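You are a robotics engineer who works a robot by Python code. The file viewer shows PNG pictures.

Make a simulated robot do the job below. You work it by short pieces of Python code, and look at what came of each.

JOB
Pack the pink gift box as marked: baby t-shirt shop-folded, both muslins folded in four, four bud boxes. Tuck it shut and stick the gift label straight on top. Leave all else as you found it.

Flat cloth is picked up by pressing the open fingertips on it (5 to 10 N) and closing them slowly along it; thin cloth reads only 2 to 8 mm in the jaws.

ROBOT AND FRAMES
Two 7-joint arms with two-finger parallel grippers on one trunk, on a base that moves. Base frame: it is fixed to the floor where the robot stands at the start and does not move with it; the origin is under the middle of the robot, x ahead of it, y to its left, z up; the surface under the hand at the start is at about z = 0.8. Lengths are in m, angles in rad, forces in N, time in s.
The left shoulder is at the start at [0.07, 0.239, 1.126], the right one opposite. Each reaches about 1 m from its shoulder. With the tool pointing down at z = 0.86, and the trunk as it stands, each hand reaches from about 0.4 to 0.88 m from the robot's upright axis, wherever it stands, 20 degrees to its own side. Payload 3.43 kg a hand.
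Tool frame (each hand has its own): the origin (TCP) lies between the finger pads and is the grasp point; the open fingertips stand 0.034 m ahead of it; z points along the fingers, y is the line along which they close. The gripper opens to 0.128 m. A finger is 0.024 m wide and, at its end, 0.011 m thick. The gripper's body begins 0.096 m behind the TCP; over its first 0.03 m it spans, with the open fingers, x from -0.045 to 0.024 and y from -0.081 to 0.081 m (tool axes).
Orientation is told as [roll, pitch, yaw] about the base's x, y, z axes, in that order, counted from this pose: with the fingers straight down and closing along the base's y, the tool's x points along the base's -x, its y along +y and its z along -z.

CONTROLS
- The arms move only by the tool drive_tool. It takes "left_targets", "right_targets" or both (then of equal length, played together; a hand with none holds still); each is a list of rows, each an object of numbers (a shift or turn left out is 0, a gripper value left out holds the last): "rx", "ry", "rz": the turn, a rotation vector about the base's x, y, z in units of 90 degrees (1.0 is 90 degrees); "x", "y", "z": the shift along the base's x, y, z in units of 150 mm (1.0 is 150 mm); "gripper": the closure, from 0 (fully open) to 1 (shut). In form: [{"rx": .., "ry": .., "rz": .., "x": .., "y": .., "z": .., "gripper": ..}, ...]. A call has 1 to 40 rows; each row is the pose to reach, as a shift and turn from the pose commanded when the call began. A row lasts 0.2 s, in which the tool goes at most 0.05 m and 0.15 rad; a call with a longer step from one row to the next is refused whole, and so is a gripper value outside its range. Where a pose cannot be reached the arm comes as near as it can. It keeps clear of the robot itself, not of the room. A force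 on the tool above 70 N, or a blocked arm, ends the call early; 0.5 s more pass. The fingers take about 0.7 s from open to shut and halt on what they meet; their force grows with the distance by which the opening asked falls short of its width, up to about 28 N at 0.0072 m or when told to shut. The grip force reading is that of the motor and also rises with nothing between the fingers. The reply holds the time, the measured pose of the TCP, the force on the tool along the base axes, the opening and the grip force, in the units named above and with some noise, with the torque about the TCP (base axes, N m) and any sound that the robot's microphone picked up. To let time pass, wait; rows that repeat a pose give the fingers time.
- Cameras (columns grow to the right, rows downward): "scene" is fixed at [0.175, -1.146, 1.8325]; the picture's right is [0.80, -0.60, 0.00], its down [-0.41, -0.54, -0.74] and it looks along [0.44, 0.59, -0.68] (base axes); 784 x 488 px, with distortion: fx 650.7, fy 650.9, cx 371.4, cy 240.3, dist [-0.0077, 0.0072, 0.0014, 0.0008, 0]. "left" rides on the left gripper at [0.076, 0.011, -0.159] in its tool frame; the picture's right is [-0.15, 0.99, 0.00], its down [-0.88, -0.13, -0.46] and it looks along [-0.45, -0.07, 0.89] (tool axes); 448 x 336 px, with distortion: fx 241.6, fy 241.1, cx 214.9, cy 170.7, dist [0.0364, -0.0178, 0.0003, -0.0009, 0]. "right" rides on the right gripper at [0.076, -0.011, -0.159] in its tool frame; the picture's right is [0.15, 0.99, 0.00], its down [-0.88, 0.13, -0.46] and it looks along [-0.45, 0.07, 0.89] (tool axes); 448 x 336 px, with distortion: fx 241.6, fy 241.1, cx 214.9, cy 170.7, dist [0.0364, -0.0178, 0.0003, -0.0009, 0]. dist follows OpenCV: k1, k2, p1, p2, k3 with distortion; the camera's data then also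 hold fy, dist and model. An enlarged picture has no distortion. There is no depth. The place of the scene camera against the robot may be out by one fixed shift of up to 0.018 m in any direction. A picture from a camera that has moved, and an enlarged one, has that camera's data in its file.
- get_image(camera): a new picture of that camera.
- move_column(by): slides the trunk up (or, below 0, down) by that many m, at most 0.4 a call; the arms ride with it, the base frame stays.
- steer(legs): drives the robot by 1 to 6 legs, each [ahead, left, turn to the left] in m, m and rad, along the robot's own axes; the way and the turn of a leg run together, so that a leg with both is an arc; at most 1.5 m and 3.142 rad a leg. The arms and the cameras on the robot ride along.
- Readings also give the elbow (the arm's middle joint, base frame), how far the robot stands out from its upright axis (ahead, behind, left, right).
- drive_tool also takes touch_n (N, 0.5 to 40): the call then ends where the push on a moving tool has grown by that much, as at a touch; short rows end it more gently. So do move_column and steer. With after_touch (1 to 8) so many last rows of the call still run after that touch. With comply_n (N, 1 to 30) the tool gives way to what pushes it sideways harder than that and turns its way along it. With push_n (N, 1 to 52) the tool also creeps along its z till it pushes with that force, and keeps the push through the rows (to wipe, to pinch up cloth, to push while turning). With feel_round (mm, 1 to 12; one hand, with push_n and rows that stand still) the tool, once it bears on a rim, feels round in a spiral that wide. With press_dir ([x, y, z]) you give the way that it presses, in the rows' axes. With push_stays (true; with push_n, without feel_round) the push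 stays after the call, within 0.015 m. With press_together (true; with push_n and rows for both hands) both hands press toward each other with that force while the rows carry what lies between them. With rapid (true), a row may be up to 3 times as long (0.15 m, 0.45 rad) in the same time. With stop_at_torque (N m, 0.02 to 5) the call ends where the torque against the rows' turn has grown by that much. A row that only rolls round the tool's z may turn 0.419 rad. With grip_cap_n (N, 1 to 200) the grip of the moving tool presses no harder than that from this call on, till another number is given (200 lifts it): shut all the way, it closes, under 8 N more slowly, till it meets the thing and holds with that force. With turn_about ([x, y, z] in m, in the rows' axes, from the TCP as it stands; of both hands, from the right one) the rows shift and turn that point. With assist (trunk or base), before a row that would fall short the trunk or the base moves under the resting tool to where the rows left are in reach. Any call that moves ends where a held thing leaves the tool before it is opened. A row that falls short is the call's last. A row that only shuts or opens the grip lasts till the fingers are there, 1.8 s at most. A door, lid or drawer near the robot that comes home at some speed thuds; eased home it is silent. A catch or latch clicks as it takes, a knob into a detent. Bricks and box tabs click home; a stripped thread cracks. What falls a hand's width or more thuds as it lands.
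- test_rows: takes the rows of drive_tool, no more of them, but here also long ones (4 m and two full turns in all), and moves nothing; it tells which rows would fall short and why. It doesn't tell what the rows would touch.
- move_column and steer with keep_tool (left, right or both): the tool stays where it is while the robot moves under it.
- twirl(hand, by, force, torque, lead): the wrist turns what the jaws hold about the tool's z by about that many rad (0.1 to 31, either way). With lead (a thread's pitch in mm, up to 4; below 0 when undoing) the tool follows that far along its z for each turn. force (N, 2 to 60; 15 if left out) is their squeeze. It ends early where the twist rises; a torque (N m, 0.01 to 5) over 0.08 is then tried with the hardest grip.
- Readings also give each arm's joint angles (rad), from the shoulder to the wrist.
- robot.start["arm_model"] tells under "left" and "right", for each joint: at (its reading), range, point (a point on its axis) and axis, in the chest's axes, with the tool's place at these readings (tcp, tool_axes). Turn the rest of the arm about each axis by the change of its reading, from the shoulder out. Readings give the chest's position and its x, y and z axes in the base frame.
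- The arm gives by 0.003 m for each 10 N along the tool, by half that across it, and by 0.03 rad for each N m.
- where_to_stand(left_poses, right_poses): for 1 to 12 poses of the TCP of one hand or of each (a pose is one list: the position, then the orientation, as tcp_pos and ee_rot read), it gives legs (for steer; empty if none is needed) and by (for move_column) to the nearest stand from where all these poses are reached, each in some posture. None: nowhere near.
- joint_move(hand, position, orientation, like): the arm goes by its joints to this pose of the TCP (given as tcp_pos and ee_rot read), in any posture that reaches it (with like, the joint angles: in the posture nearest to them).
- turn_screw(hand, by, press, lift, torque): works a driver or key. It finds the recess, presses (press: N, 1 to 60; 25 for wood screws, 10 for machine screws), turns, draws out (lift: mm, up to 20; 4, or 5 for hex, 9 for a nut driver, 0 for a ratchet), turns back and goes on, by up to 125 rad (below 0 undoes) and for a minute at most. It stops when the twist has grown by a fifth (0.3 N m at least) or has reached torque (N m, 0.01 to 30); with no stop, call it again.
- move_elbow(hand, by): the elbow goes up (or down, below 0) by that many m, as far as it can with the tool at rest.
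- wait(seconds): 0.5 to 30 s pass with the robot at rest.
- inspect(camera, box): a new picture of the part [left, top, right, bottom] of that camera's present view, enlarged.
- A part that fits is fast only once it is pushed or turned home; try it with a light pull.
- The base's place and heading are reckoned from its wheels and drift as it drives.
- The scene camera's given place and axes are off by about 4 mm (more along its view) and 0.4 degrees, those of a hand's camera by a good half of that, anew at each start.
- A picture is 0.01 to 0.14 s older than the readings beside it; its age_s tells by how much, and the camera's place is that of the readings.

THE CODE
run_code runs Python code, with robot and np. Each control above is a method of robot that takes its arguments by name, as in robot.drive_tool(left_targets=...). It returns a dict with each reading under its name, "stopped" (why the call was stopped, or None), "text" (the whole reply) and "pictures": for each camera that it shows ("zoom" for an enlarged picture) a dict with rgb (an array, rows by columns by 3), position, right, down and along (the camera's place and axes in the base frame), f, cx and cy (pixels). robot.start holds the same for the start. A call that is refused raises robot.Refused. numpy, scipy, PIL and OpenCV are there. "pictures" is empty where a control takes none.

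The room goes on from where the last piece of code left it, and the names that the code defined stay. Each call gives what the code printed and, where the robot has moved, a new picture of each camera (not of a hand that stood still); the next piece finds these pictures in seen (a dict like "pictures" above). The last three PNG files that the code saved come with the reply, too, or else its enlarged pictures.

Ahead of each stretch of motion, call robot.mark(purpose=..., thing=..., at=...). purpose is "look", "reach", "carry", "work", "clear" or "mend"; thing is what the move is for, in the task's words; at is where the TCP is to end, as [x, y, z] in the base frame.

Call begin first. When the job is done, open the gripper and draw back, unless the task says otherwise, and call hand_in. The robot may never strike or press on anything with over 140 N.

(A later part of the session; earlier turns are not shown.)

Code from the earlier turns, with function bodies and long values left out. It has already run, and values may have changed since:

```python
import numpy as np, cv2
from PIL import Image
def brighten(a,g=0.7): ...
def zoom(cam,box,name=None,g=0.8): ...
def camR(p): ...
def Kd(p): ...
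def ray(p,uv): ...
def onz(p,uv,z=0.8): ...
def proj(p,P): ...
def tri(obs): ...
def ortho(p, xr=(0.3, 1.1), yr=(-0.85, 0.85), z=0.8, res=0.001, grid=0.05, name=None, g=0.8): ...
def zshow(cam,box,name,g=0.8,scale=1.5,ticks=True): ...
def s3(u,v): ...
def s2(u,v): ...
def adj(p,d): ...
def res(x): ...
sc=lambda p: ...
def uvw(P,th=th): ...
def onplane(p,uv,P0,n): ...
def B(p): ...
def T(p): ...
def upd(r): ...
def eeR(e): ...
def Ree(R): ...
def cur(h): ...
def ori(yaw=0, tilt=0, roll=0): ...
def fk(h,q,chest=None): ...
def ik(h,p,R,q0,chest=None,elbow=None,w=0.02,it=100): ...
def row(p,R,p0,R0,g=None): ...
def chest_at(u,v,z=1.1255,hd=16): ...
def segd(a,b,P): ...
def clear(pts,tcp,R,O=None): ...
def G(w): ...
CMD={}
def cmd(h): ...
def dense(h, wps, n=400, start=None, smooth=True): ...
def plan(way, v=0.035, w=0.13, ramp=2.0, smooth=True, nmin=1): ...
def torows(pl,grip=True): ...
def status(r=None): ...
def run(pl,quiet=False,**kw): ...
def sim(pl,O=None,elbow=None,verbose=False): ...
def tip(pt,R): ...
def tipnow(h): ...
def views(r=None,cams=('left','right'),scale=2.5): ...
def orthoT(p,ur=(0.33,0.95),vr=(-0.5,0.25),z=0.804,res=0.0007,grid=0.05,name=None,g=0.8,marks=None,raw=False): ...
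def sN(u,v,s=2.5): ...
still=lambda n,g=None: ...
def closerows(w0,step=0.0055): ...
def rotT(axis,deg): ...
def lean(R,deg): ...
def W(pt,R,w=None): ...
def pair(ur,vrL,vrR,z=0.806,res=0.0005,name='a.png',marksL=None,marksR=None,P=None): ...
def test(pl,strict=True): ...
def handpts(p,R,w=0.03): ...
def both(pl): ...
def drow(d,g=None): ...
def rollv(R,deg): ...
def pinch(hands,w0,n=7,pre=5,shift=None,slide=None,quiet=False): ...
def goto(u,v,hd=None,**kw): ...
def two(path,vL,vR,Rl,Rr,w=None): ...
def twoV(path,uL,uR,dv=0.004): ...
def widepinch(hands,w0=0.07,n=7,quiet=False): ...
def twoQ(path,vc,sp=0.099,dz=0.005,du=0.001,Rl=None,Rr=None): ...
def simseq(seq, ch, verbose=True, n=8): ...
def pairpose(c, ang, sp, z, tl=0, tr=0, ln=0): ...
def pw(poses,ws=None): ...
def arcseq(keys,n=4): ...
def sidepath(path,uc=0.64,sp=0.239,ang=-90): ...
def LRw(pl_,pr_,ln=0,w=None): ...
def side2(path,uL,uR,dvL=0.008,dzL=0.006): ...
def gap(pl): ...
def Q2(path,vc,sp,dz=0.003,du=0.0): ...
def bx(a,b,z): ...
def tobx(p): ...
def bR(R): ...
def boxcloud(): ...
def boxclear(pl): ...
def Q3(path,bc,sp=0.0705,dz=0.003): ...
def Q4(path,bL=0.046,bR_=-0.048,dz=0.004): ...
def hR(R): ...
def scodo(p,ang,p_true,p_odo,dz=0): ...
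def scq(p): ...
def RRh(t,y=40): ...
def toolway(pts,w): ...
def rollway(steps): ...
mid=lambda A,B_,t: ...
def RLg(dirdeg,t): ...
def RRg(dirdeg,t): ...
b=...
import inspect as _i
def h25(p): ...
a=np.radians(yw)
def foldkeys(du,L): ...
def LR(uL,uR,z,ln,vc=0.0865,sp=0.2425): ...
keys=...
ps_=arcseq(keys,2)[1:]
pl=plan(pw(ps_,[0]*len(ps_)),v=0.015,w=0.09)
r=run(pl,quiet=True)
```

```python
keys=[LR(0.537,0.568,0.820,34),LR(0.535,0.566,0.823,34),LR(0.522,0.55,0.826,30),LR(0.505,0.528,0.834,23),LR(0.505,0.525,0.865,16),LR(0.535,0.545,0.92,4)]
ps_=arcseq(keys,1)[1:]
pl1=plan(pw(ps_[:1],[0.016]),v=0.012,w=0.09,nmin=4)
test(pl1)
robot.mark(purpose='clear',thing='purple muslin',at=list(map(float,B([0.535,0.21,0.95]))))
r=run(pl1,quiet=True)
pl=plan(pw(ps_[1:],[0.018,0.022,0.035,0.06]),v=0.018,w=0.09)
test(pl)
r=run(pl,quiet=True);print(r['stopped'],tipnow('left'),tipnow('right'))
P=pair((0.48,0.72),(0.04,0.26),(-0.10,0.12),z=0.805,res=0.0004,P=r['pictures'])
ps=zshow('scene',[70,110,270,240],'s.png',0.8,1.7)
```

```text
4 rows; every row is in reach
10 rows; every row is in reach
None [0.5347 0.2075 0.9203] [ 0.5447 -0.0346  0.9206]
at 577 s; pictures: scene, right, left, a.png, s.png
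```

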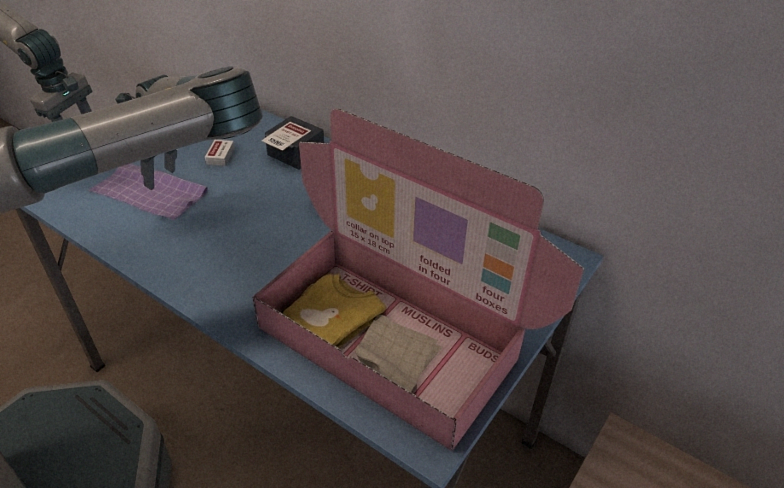

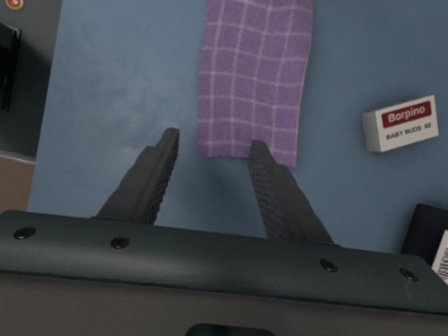

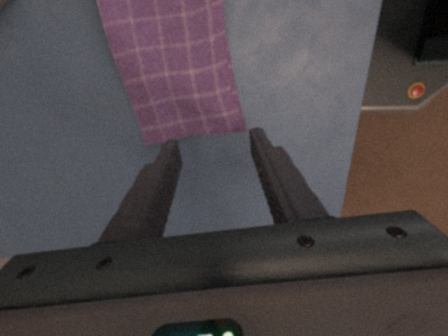

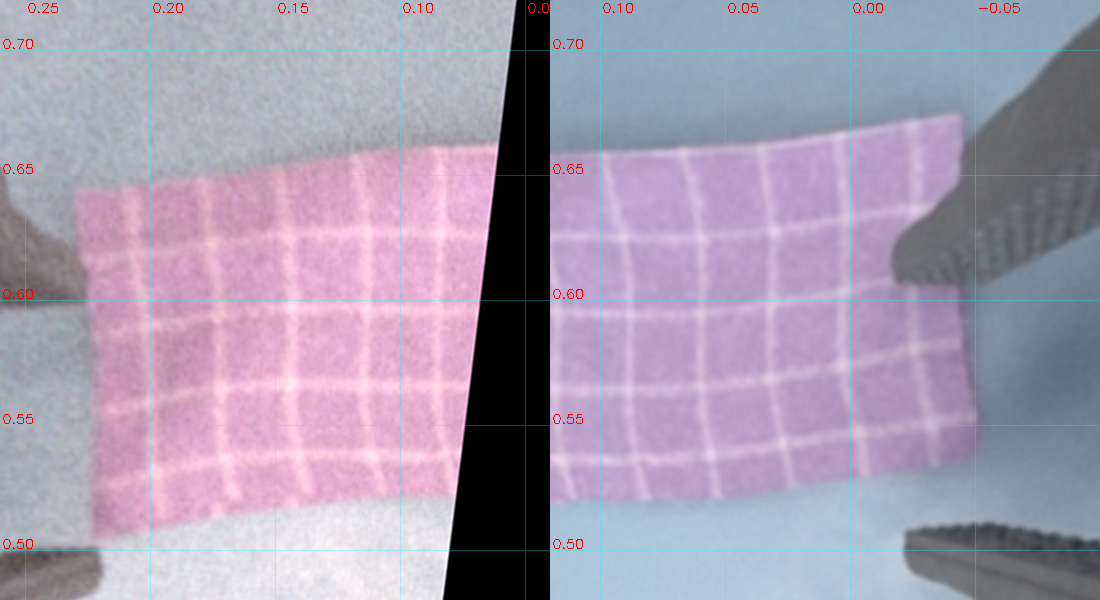

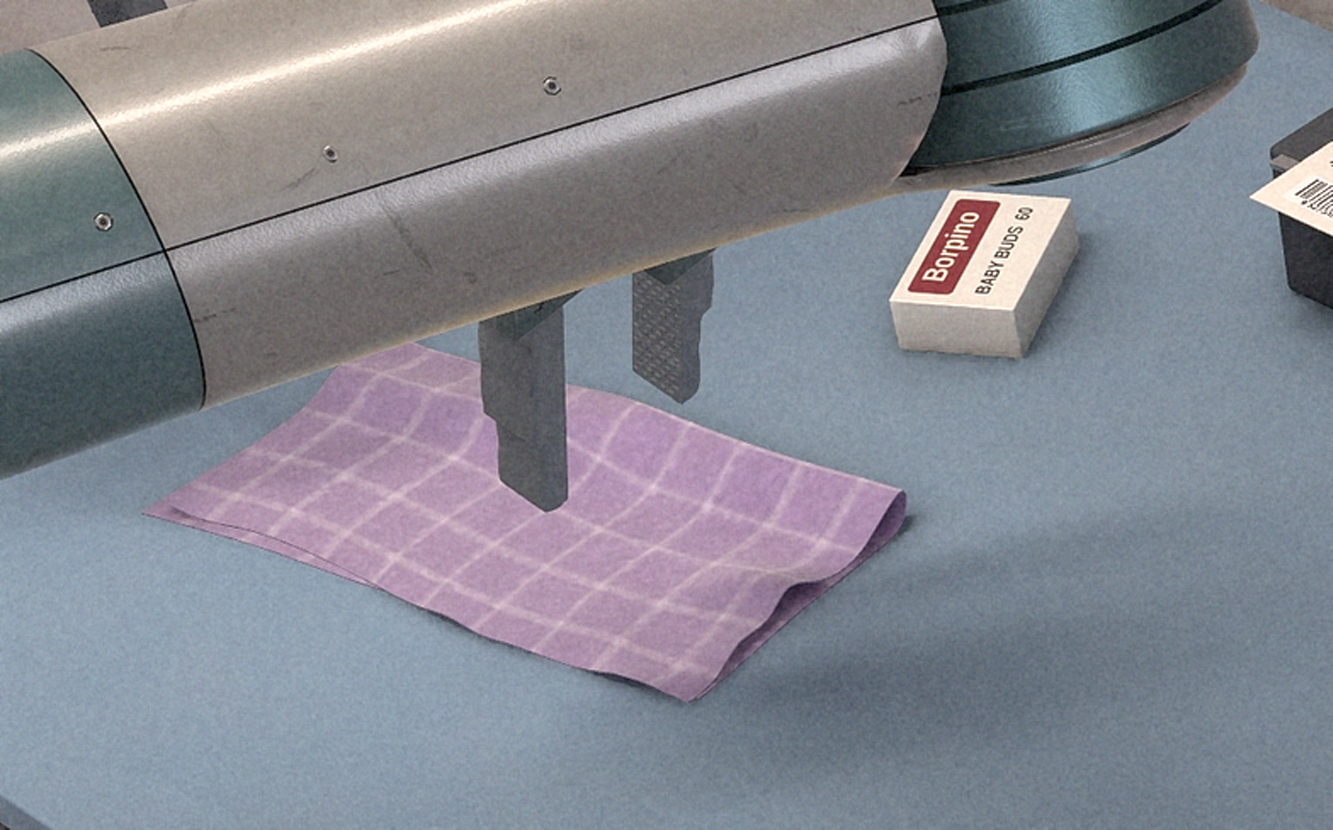

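```python
c2=(0.5945,0.0885)
keys=[(0.54,0.0865,2.4,0.2425,0.92,5,20,4),(0.565,0.087,-28,0.19,0.925,14,19,0),(0.585,0.088,-60,0.12,0.90,24,18,0),(c2[0],c2[1],-86,0.075,0.855,28,17,0)]
ps_=arcseq(keys,2)[1:]
pl=plan(pw(ps_,list(np.linspace(0.066,0.096,len(ps_)))),v=0.03,w=0.13)
test(pl);print(gap(pl));both(pl);assert gap(pl)>0.02
robot.mark(purpose='reach',thing='purple muslin',at=list(map(float,B([0.65,0.09,0.84]))))
r=run(pl)
P=r['pictures']
a=orthoT(P['left'],ur=(0.48,0.72),vr=(-0.08,0.26),z=0.806,res=0.0004);b=orthoT(P['right'],ur=(0.48,0.72),vr=(-0.08,0.26),z=0.806,res=0.0004)
Image.fromarray(np.vstack([a,b])).save('a.png')
```

```text
15 rows; every row is in reach
0.027697250075479875
left err 0.0001 {'upper': 0.669, 'fore': 0.463, 'hand': 0.445} q [ 1.46  0.24 -1.86  1.09 -1.11  1.53 -2.21] el [0.5437 0.3393 1.1982]
right err 0.0001 {'upper': 0.136, 'fore': 0.156, 'hand': 0.235} q [ 1.52  0.14 -1.92  1.94 -2.05  1.31  1.77] el [ 0.5055 -0.239   1.2213]
hand-hand 0.028 arm-hand 0.074
stopped: None
  > left joints allow a turn about the tool's z of: [0.873, -5.411]
  > right joints allow a turn about the tool's z of: [1.745, -5.236]
left T [0.6471 0.092  0.8849] z-ax [-0.47 -0.04 -0.88] y-ax [-0.07  1.   -0.01] F [ 0.3 -0.6  0.5] w 0.0957 gf 0.0 q [ 1.45  0.25 -1.83  1.12 -1.13  1.52 -2.2 ] el [0.542 0.344 1.2  ]
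right T [0.5469 0.0859 0.8885] z-ax [ 0.29  0.02 -0.96] y-ax [ 0.07 -1.   -0.  ] F [-0.3  0.9  0. ] w 0.0955 gf 0.1 q [ 1.5   0.15 -1.9   1.95 -2.08  1.33  1.77] el [ 0.504 -0.241  1.218]
t 581.0 chest [0.0361 0.068  1.2593] base [0.0126, 0.0738, 0.204]
Traceback (most recent call last):
  File "code168", line 9, in <module>
    a=orthoT(P['left'],ur=(0.48,0.72),vr=(-0.08,0.26),z=0.806,res=0.0004);b=orthoT(P['right'],ur=(0.48,0.72),vr=(-0.08,0.26),z=0.806,res=0.0004)
             ~^^^^^^^^
KeyError: 'left'
at 581 s; pictures: scene, right, left
```

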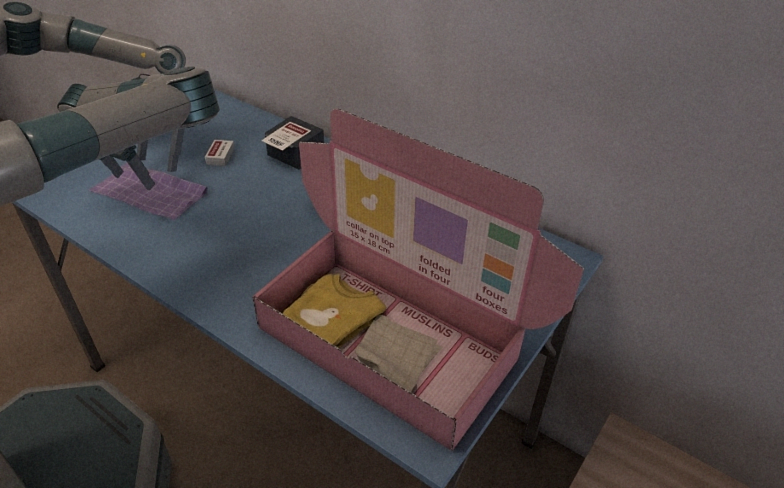

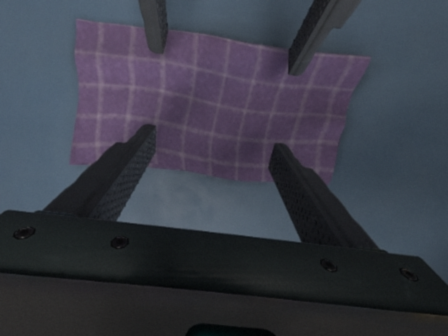

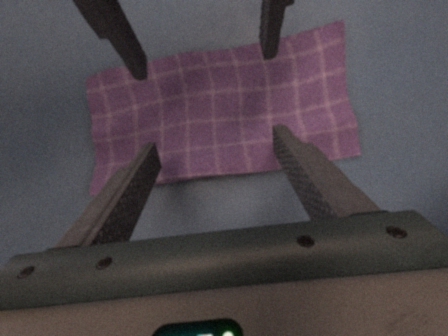

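```python
P={c:robot.get_image(camera=c)['pictures'][c] for c in ['left','right']}
fin=pairpose(c2,-86,0.075,0.807,28,17,0)
mk=[]
for h in fin:
    pt,R=fin[h];y=T(R[:,1])
    for s in (-1,1): mk.append((np.array(pt)+s*0.05*y)[:2])
a=orthoT(P['left'],ur=(0.48,0.70),vr=(-0.08,0.26),z=0.808,res=0.0004,marks=mk);b=orthoT(P['right'],ur=(0.48,0.70),vr=(-0.08,0.26),z=0.808,res=0.0004,marks=mk)
Image.fromarray(np.vstack([a,b])).save('a.png')
```

```text
at 581 s; pictures: a.png
```

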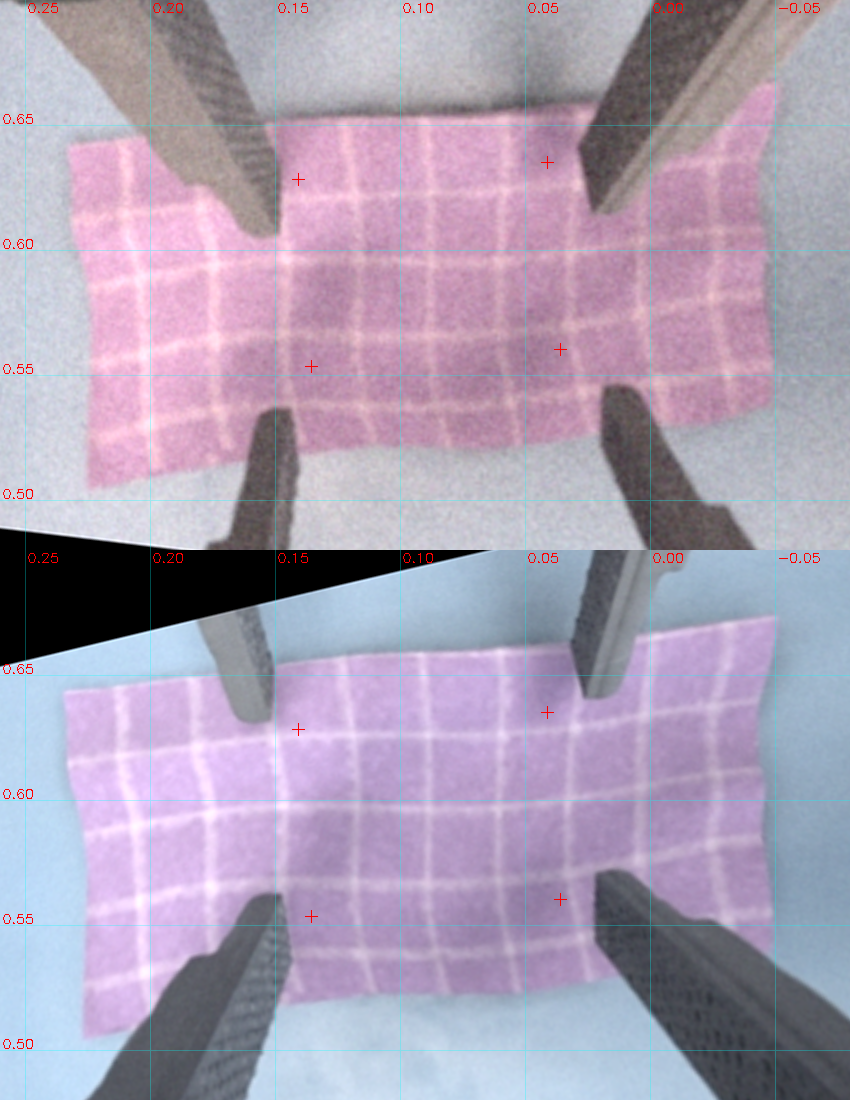

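```python
c2=(0.594,0.090)
fin=pairpose(c2,-87.5,0.075,0.812,28,17,0)
fin['left'][0][2]+=0.002
pl=plan(pw([fin],[0.096]),v=0.018)
test(pl);print(gap(pl))
r=run(pl,quiet=True);print(r['stopped'],tipnow('left'),tipnow('right'))
robot.mark(purpose='work',thing='purple muslin',at=list(map(float,B([0.647,0.092,0.838]))))
r=pinch(['left','right'],0.096,9)
P=views()
ps=zshow('scene',[70,120,230,240],'s.png',0.8,1.7)
```

```text
5 rows; every row is in reach
0.027722765068747907
None [0.6311 0.0914 0.8141] [0.5557 0.0886 0.8125]
stopped: None
  > left joints allow a turn about the tool's z of: [0.698, -5.411]
  > right joints allow a turn about the tool's z of: [1.92, -5.236]
left T [0.6462 0.09   0.8371] z-ax [-0.48 -0.02 -0.88] y-ax [-0.04  1.   -0.  ] F [-1.7 -0.5  8.7] w 0.0085 gf 4.3 q [ 1.37  0.2  -1.84  1.01 -1.18  1.51 -2.27] el [0.537 0.324 1.167]
right T [0.5473 0.0886 0.8375] z-ax [ 0.3   0.02 -0.95] y-ax [ 0.05 -1.   -0.  ] F [ 3.2 -0.8  9.6] w 0.0035 gf 11.7 q [ 1.4   0.13 -1.94  1.88 -2.17  1.31  1.79] el [ 0.499 -0.234  1.176]
t 595.4 chest [0.0345 0.0677 1.2594] base [0.0126, 0.0738, 0.204]
[(array([0.63  , 0.0892, 0.8072]), 0.0085, 4.3), (array([0.5574, 0.0892, 0.805 ]), 0.0035, 11.7)]
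at 595 s; pictures: scene, right, left, left.png, right.png, s.png
```

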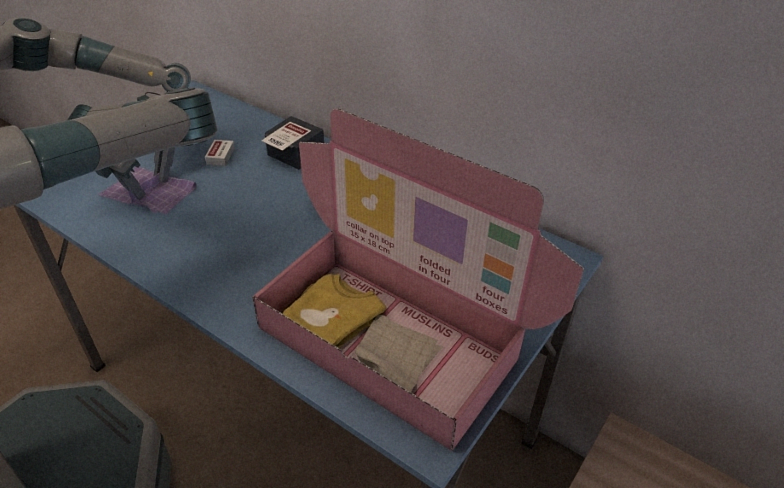

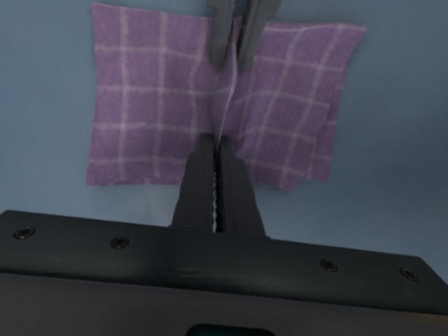

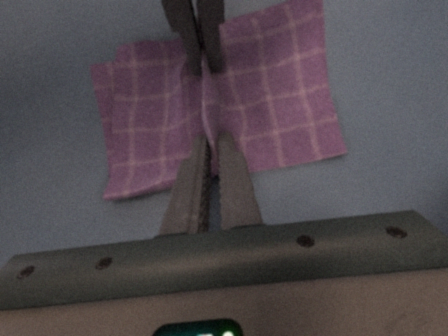

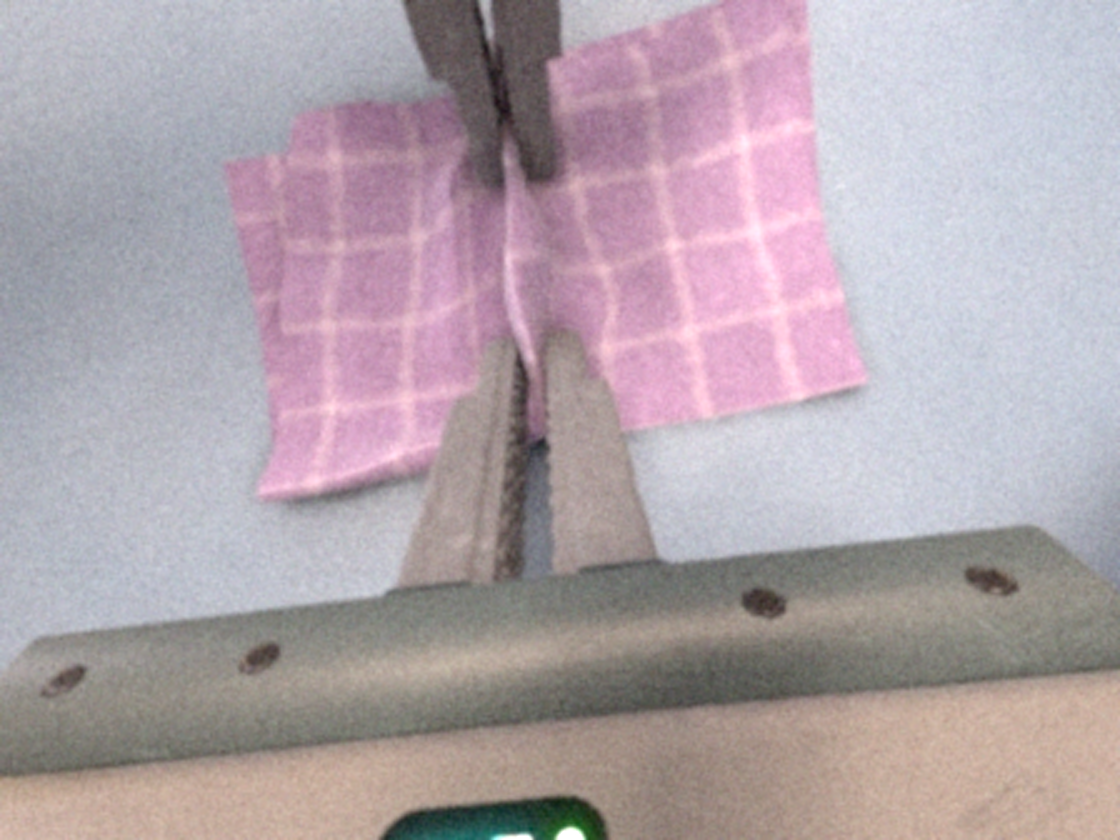

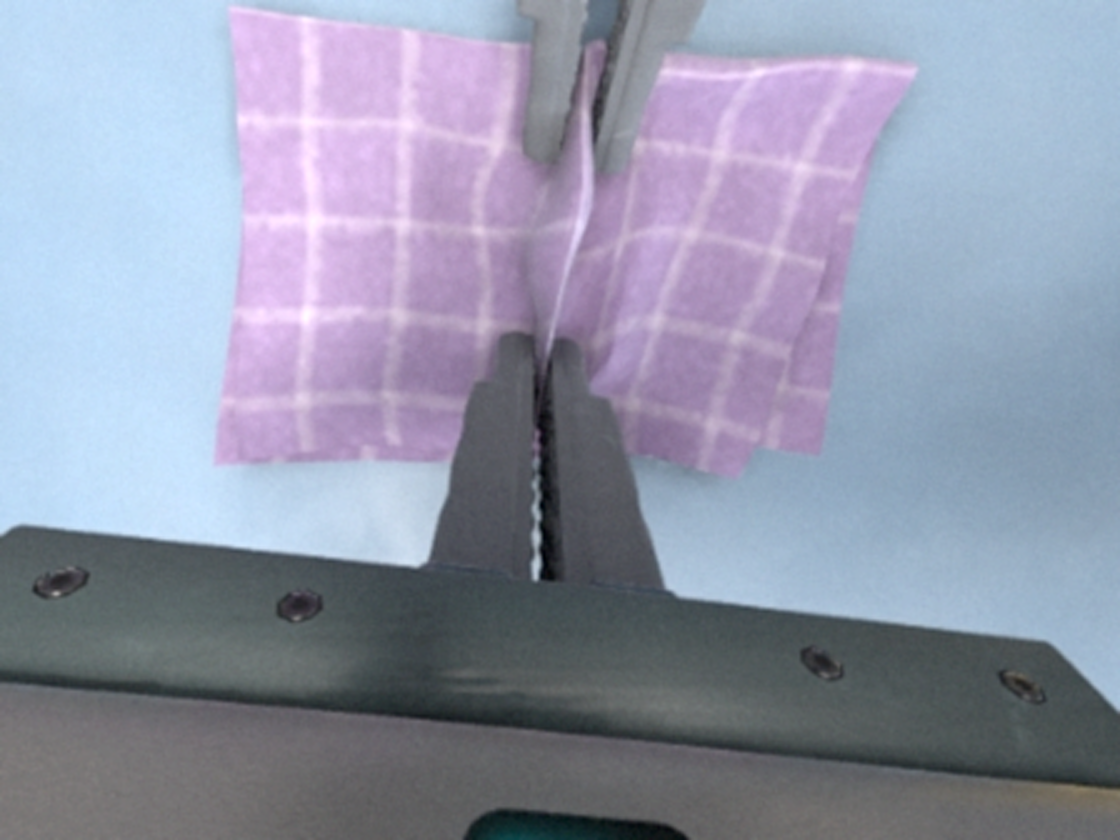

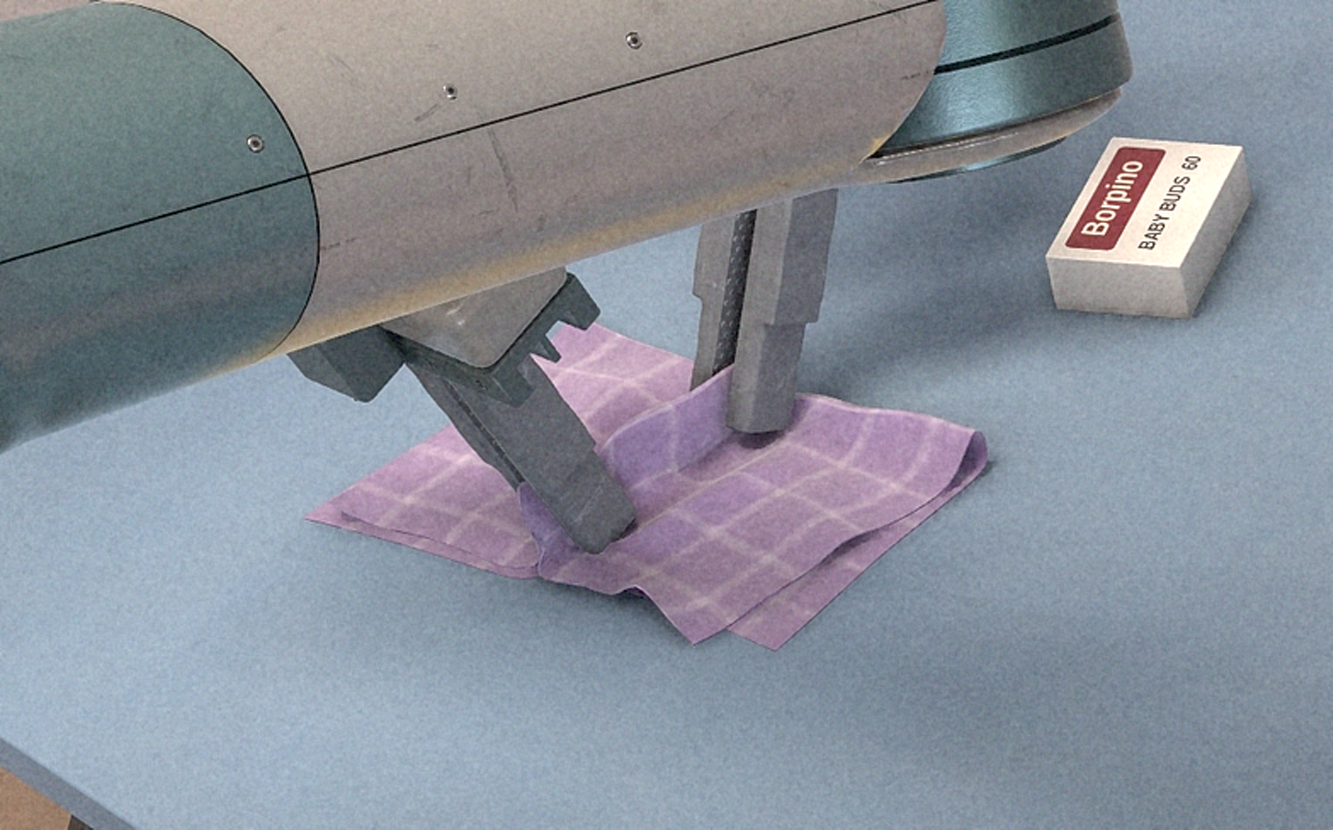

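```python
r=robot.get_image(camera='left');print({k:v for k,v in r.items() if k not in('pictures',)})
P={c:robot.get_image(camera=c)['pictures'][c] for c in ['left','right']}
a=orthoT(P['left'],ur=(0.48,0.70),vr=(-0.06,0.24),z=0.806,res=0.0004);b=orthoT(P['right'],ur=(0.48,0.70),vr=(-0.06,0.24),z=0.806,res=0.0004)
Image.fromarray(np.vstack([a,b])).save('a.png')
pz=zshow('right',[150,0,330,200],'r.png',0.7,1.7)
ps=zshow('scene',[115,170,185,220],'s.png',0.8,1.7)
```

```text
{'stopped': None, 'text': 'taken', 'taken': ''}
at 595 s; pictures: a.png, r.png, s.png
```

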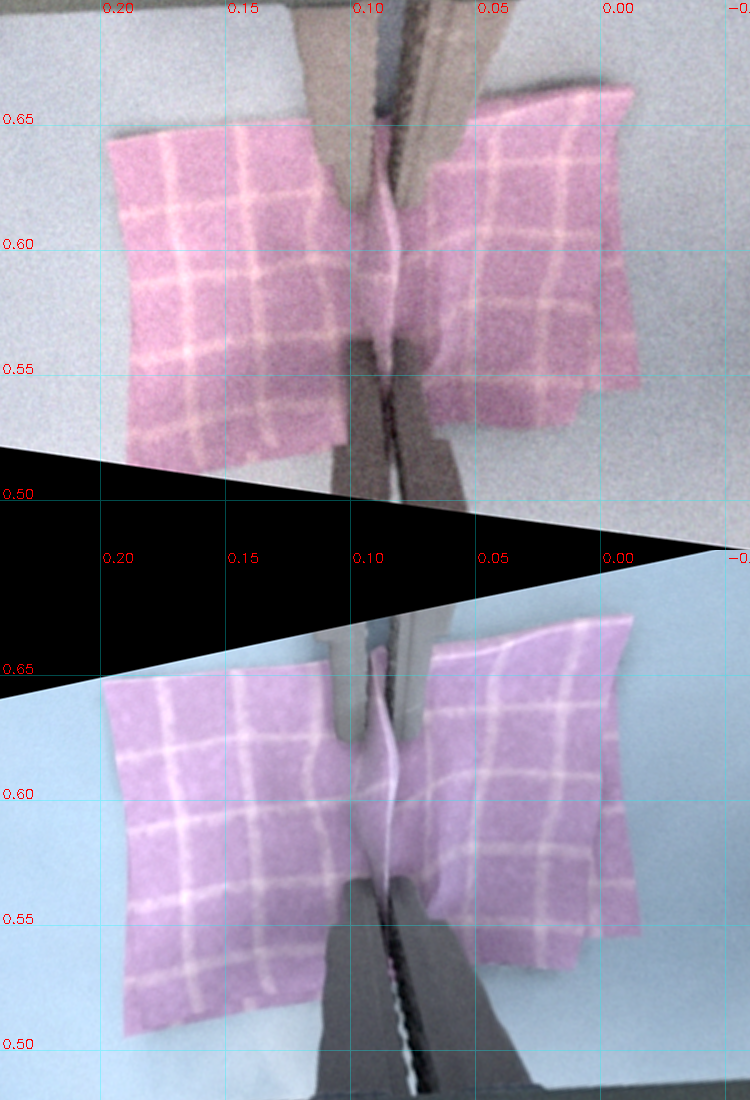

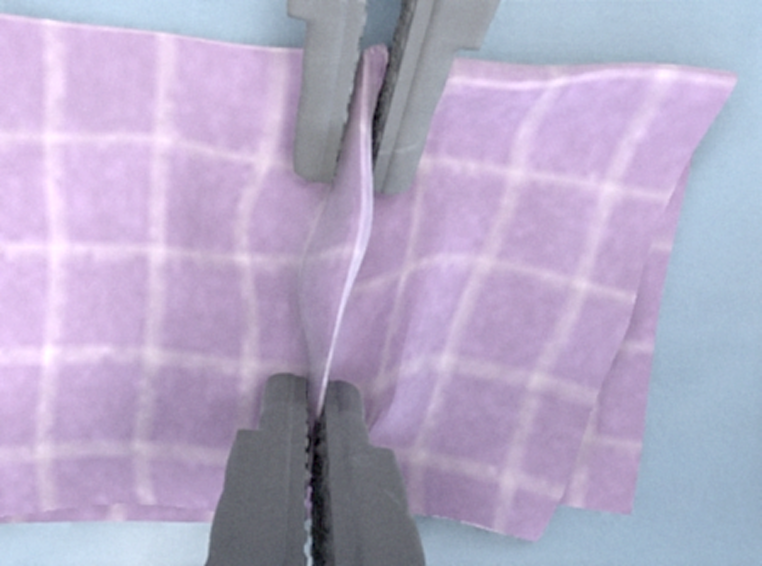

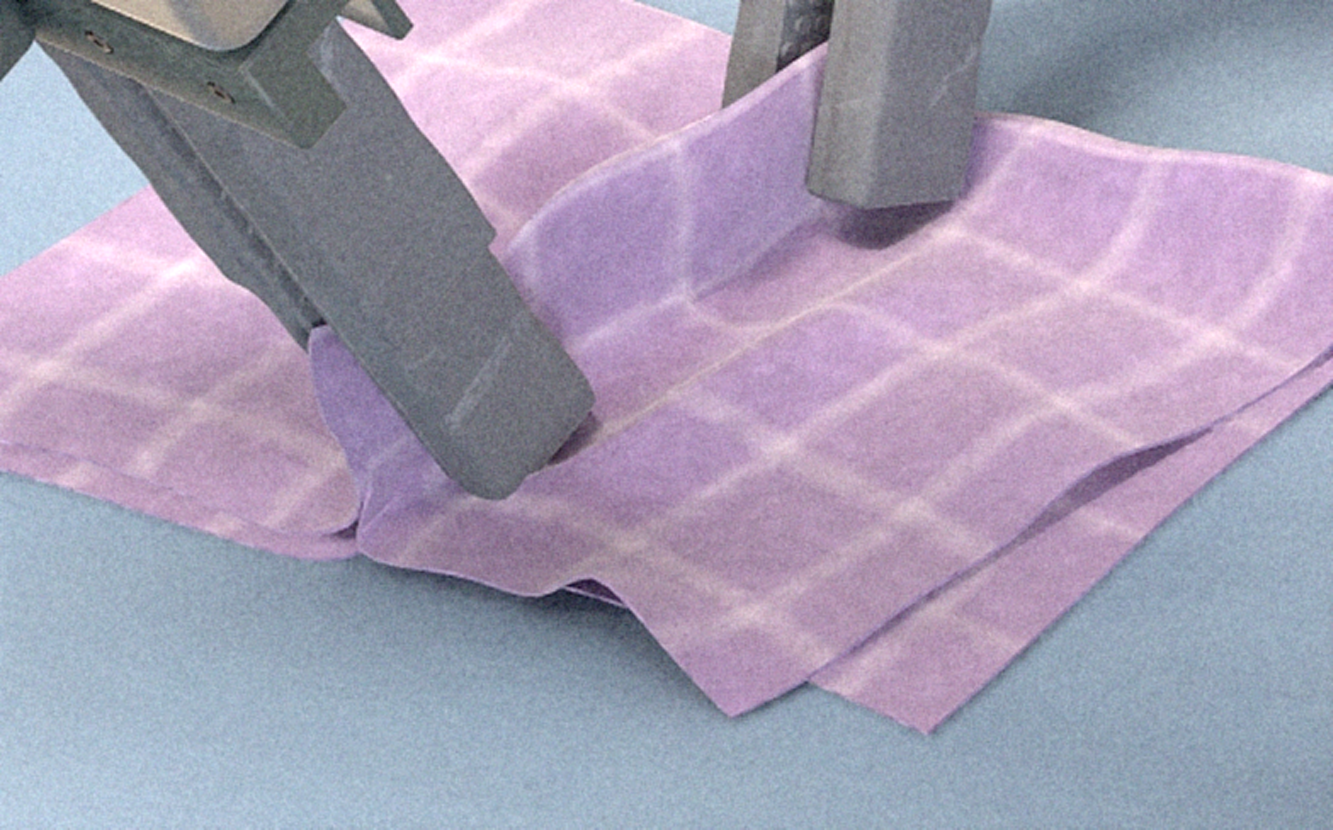

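```python
r=upd(robot.drive_tool(left_targets=[drow([0,0,0.001],1.0)]*3,right_targets=[drow([0,0,0.001],1.0)]*3));CMD.clear();status(r)
print(tipnow('left'),tipnow('right'))
pz=zshow('right',[150,0,330,200],'r.png',0.7,1.7)
ps=zshow('scene',[115,170,185,220],'s.png',0.8,1.7)
```

```text
stopped: None
  > left joints allow a turn about the tool's z of: [0.698, -5.411]
  > right joints allow a turn about the tool's z of: [1.92, -5.236]
left T [0.6462 0.09   0.8371] z-ax [-0.48 -0.02 -0.88] y-ax [-0.04  1.   -0.  ] F [-1.7 -0.8  8.4] w 0.0085 gf 4.2 q [ 1.37  0.2  -1.84  1.01 -1.18  1.51 -2.27] el [0.537 0.324 1.168]
right T [0.5473 0.0886 0.8376] z-ax [ 0.3   0.02 -0.95] y-ax [ 0.05 -1.   -0.  ] F [ 3.7 -0.4  6.5] w 0.0035 gf 11.5 q [ 1.4   0.13 -1.94  1.88 -2.17  1.31  1.79] el [ 0.499 -0.234  1.176]
t 596.1 chest [0.0347 0.0678 1.2593] base [0.0126, 0.0738, 0.204]
[0.63   0.0892 0.8072] [0.5574 0.0892 0.8051]
at 596 s; pictures: scene, r.png, s.png
```

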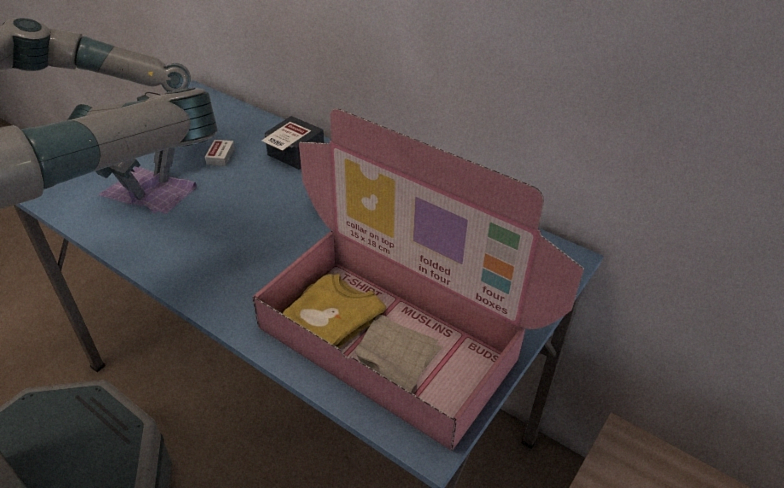

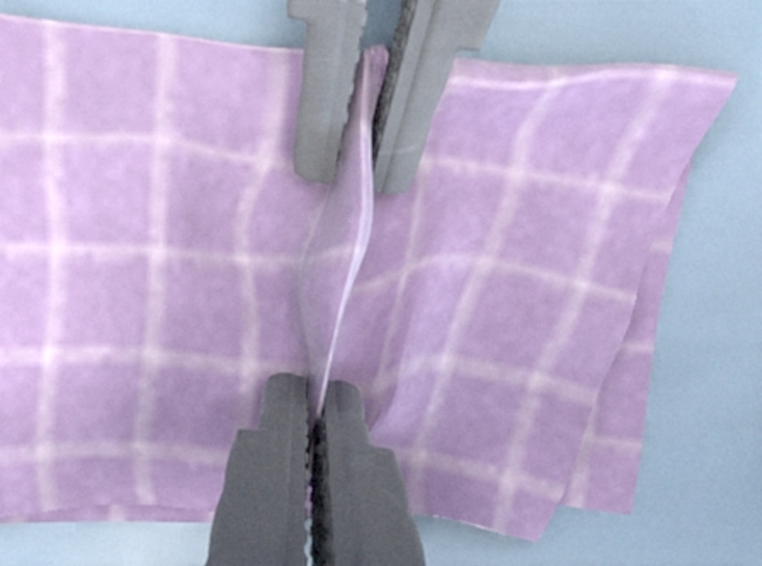

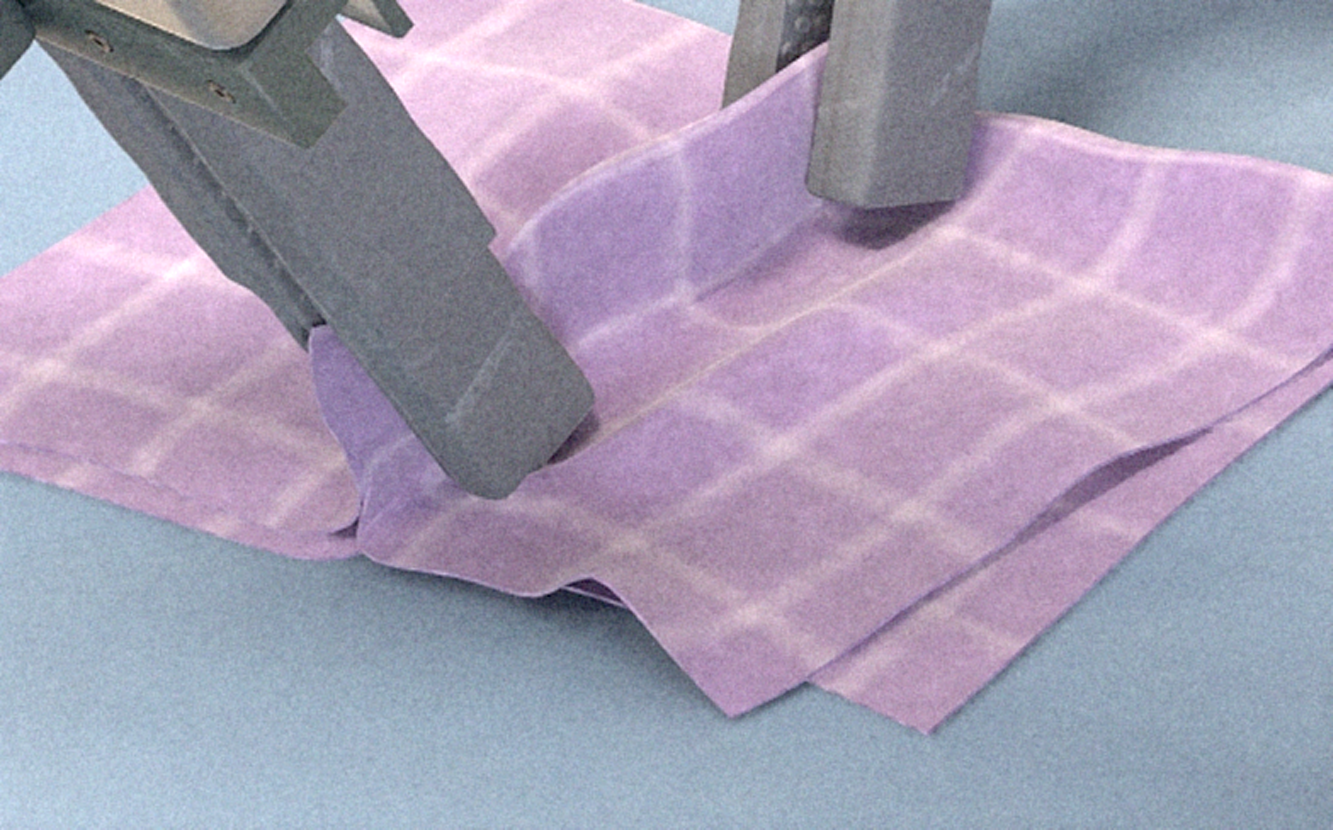

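```python
print(r['text'])
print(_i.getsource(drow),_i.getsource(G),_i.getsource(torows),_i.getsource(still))
print(G(0),G(0.009))
```

```text
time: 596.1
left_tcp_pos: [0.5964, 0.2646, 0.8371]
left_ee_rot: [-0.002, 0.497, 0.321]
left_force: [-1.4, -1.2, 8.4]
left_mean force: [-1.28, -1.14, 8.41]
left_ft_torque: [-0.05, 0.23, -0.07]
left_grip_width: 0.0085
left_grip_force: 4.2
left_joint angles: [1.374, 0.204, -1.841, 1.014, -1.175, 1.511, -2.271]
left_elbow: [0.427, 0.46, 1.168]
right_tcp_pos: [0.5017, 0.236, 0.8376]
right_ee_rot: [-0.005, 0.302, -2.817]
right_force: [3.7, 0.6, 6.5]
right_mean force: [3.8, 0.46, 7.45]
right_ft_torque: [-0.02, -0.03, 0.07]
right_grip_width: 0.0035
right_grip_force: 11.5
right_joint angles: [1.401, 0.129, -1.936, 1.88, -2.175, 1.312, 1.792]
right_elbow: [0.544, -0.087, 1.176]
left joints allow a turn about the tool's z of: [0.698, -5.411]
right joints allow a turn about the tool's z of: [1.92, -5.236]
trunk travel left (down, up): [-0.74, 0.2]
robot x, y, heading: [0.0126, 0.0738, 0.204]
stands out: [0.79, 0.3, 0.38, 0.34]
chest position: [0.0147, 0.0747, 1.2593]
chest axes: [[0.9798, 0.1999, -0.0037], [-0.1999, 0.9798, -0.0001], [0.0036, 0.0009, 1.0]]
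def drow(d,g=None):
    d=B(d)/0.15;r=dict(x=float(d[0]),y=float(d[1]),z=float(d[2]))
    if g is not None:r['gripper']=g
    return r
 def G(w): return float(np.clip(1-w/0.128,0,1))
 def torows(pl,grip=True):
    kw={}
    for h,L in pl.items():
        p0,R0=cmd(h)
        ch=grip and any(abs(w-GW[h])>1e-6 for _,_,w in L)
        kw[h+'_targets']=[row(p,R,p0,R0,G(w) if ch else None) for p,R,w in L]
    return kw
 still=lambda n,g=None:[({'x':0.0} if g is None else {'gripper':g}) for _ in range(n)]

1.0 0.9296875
at 596 s; pictures: none, as the robot has not moved
```

```python
rows=[drow([0,0,0.003],1.0),drow([0,0,0.0035],1.0),drow([0,0,0.0035],1.0)]
r=upd(robot.drive_tool(left_targets=rows,right_targets=rows));CMD.clear();status(r)
print(tipnow('left'),tipnow('right'))
```

```text
stopped: None
  > left joints allow a turn about the tool's z of: [0.698, -5.411]
  > right joints allow a turn about the tool's z of: [1.92, -5.236]
left T [0.6462 0.0906 0.8377] z-ax [-0.48 -0.02 -0.88] y-ax [-0.04  1.   -0.  ] F [-2.4 -1.3  1.2] w 0.008 gf 3.1 q [ 1.38  0.21 -1.84  1.02 -1.18  1.51 -2.26] el [0.538 0.326 1.168]
right T [0.5476 0.0887 0.8383] z-ax [ 0.3   0.02 -0.95] y-ax [ 0.04 -1.   -0.  ] F [3.7 0.3 2.2] w 0.0032 gf 12.0 q [ 1.4   0.13 -1.93  1.88 -2.17  1.31  1.79] el [ 0.499 -0.235  1.177]
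t 596.8 chest [0.036  0.0679 1.2591] base [0.0126, 0.0738, 0.204]
[0.6299 0.0898 0.8078] [0.5577 0.0893 0.8058]
at 597 s; pictures: scene
```

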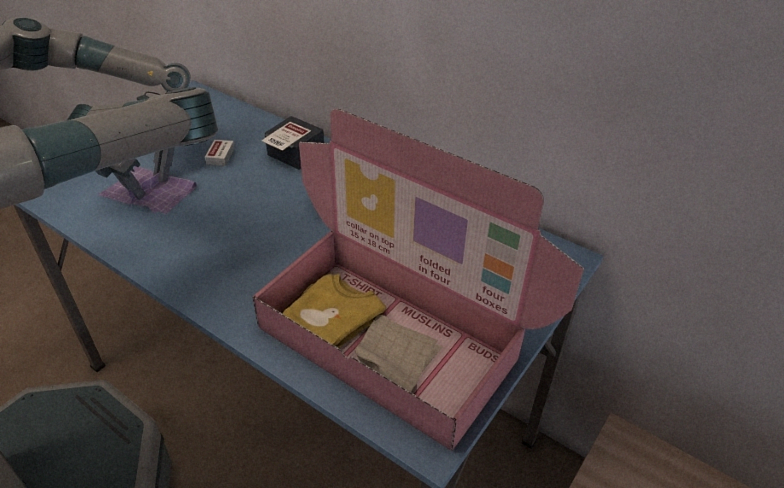

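```python
r=upd(robot.drive_tool(left_targets=[{'gripper':0.985},{'gripper':0.985},{'gripper':1.0},{'gripper':1.0}]));CMD.clear();status(r)
pz=zshow('right',[150,0,330,200],'r.png',0.7,1.7)
ps=zshow('scene',[115,170,185,220],'s.png',0.8,1.7)
```

```text
stopped: None
  > left joints allow a turn about the tool's z of: [0.698, -5.411]
left T [0.646  0.0906 0.8378] z-ax [-0.48 -0.02 -0.88] y-ax [-0.04  1.   -0.  ] F [-2.7 -1.3  1.3] w 0.008 gf 3.5 q [ 1.38  0.21 -1.84  1.02 -1.18  1.51 -2.26] el [0.538 0.326 1.169]
right T [0.5472 0.0884 0.8385] z-ax [ 0.3   0.02 -0.95] y-ax [ 0.05 -1.   -0.01] F [4.2 1.  1.3] w 0.0032 gf 11.9 q [ 1.4   0.13 -1.93  1.88 -2.18  1.31  1.8 ] el [ 0.499 -0.235  1.177]
t 607.8 chest [0.0359 0.0679 1.2593] base [0.0126, 0.0738, 0.204]
at 608 s; pictures: scene, r.png, s.png
```

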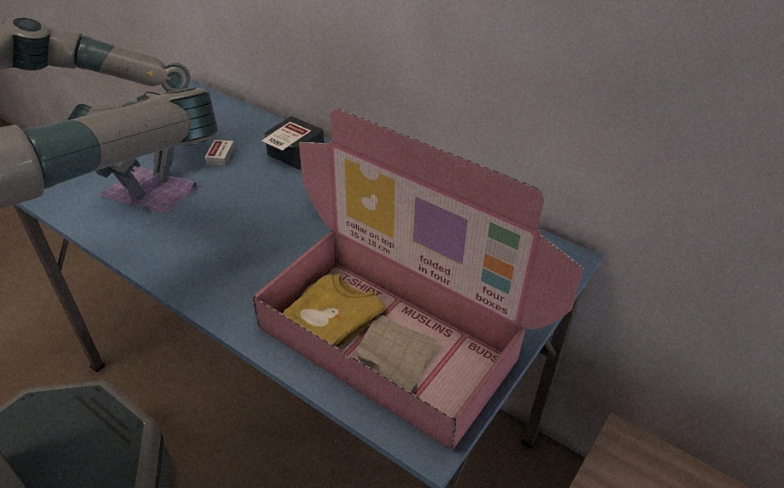

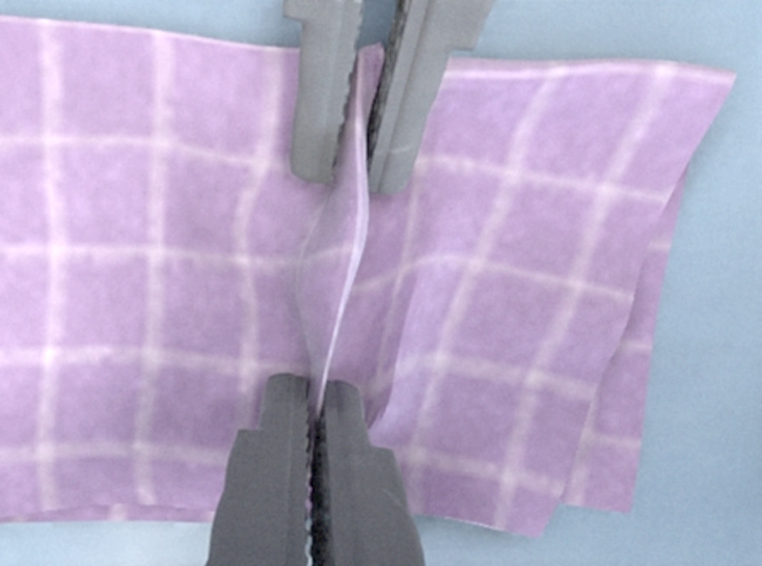

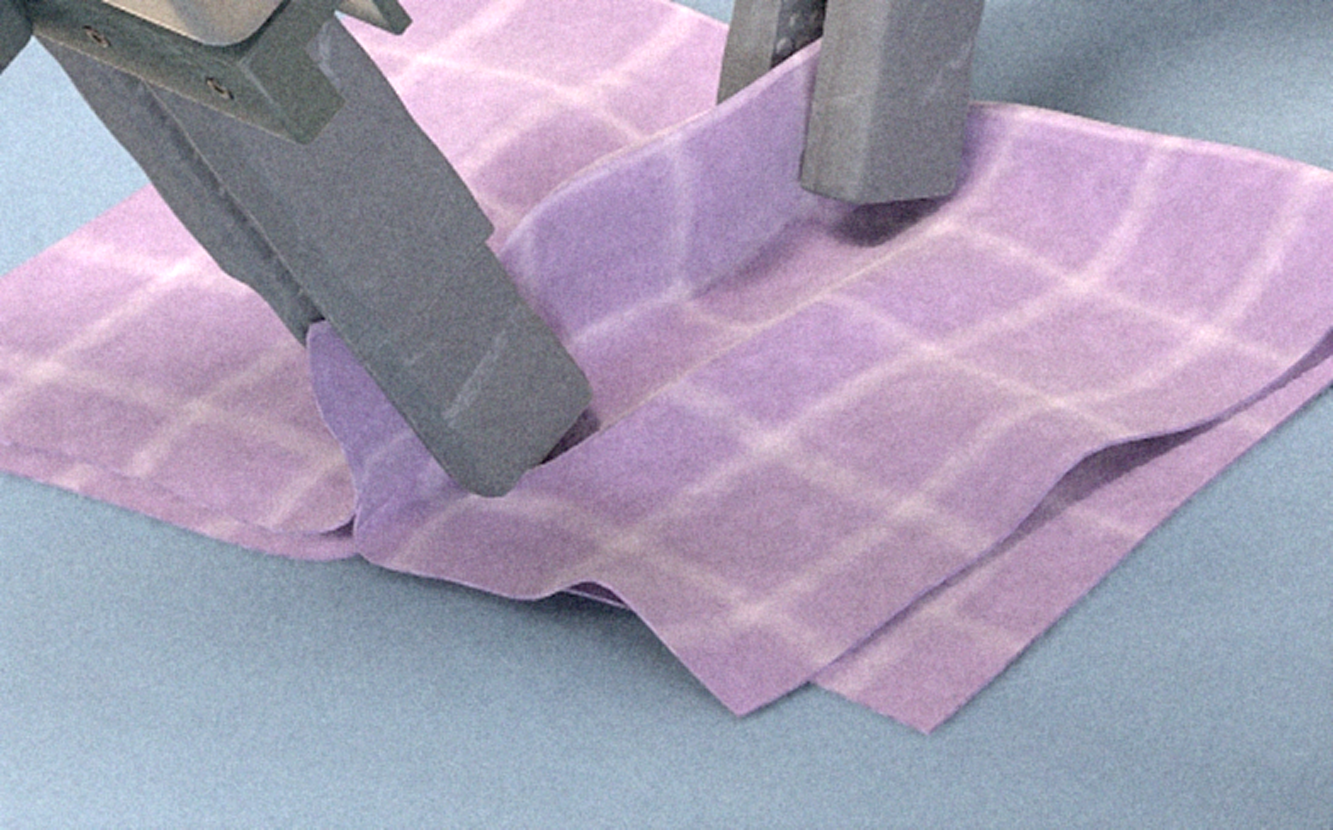

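```python
robot.mark(purpose='mend',thing='purple muslin',at=list(map(float,cur('left')[0])))
r=upd(robot.drive_tool(left_targets=[{'gripper':G(0.016)},{'gripper':1.0}]));CMD.clear();status(r)
pz=zshow('right',[150,0,330,200],'r.png',0.7,1.7)
ps=zshow('scene',[115,170,185,220],'s.png',0.8,1.7)
```

```text
stopped: None
  > left joints allow a turn about the tool's z of: [0.698, -5.411]
left T [0.6456 0.0916 0.8383] z-ax [-0.48 -0.02 -0.88] y-ax [-0.04  1.   -0.01] F [-2.9 -0.3  1.6] w 0.0035 gf 27.8 q [ 1.38  0.21 -1.84  1.03 -1.18  1.51 -2.27] el [0.537 0.329 1.169]
right T [0.547  0.0883 0.8385] z-ax [ 0.3   0.02 -0.95] y-ax [ 0.05 -1.   -0.01] F [3.5 0.8 1.6] w 0.0032 gf 11.2 q [ 1.4   0.13 -1.93  1.88 -2.17  1.31  1.8 ] el [ 0.499 -0.235  1.177]
t 608.8 chest [0.0358 0.068  1.2593] base [0.0126, 0.0738, 0.204]
at 609 s; pictures: scene, left, r.png, s.png
```

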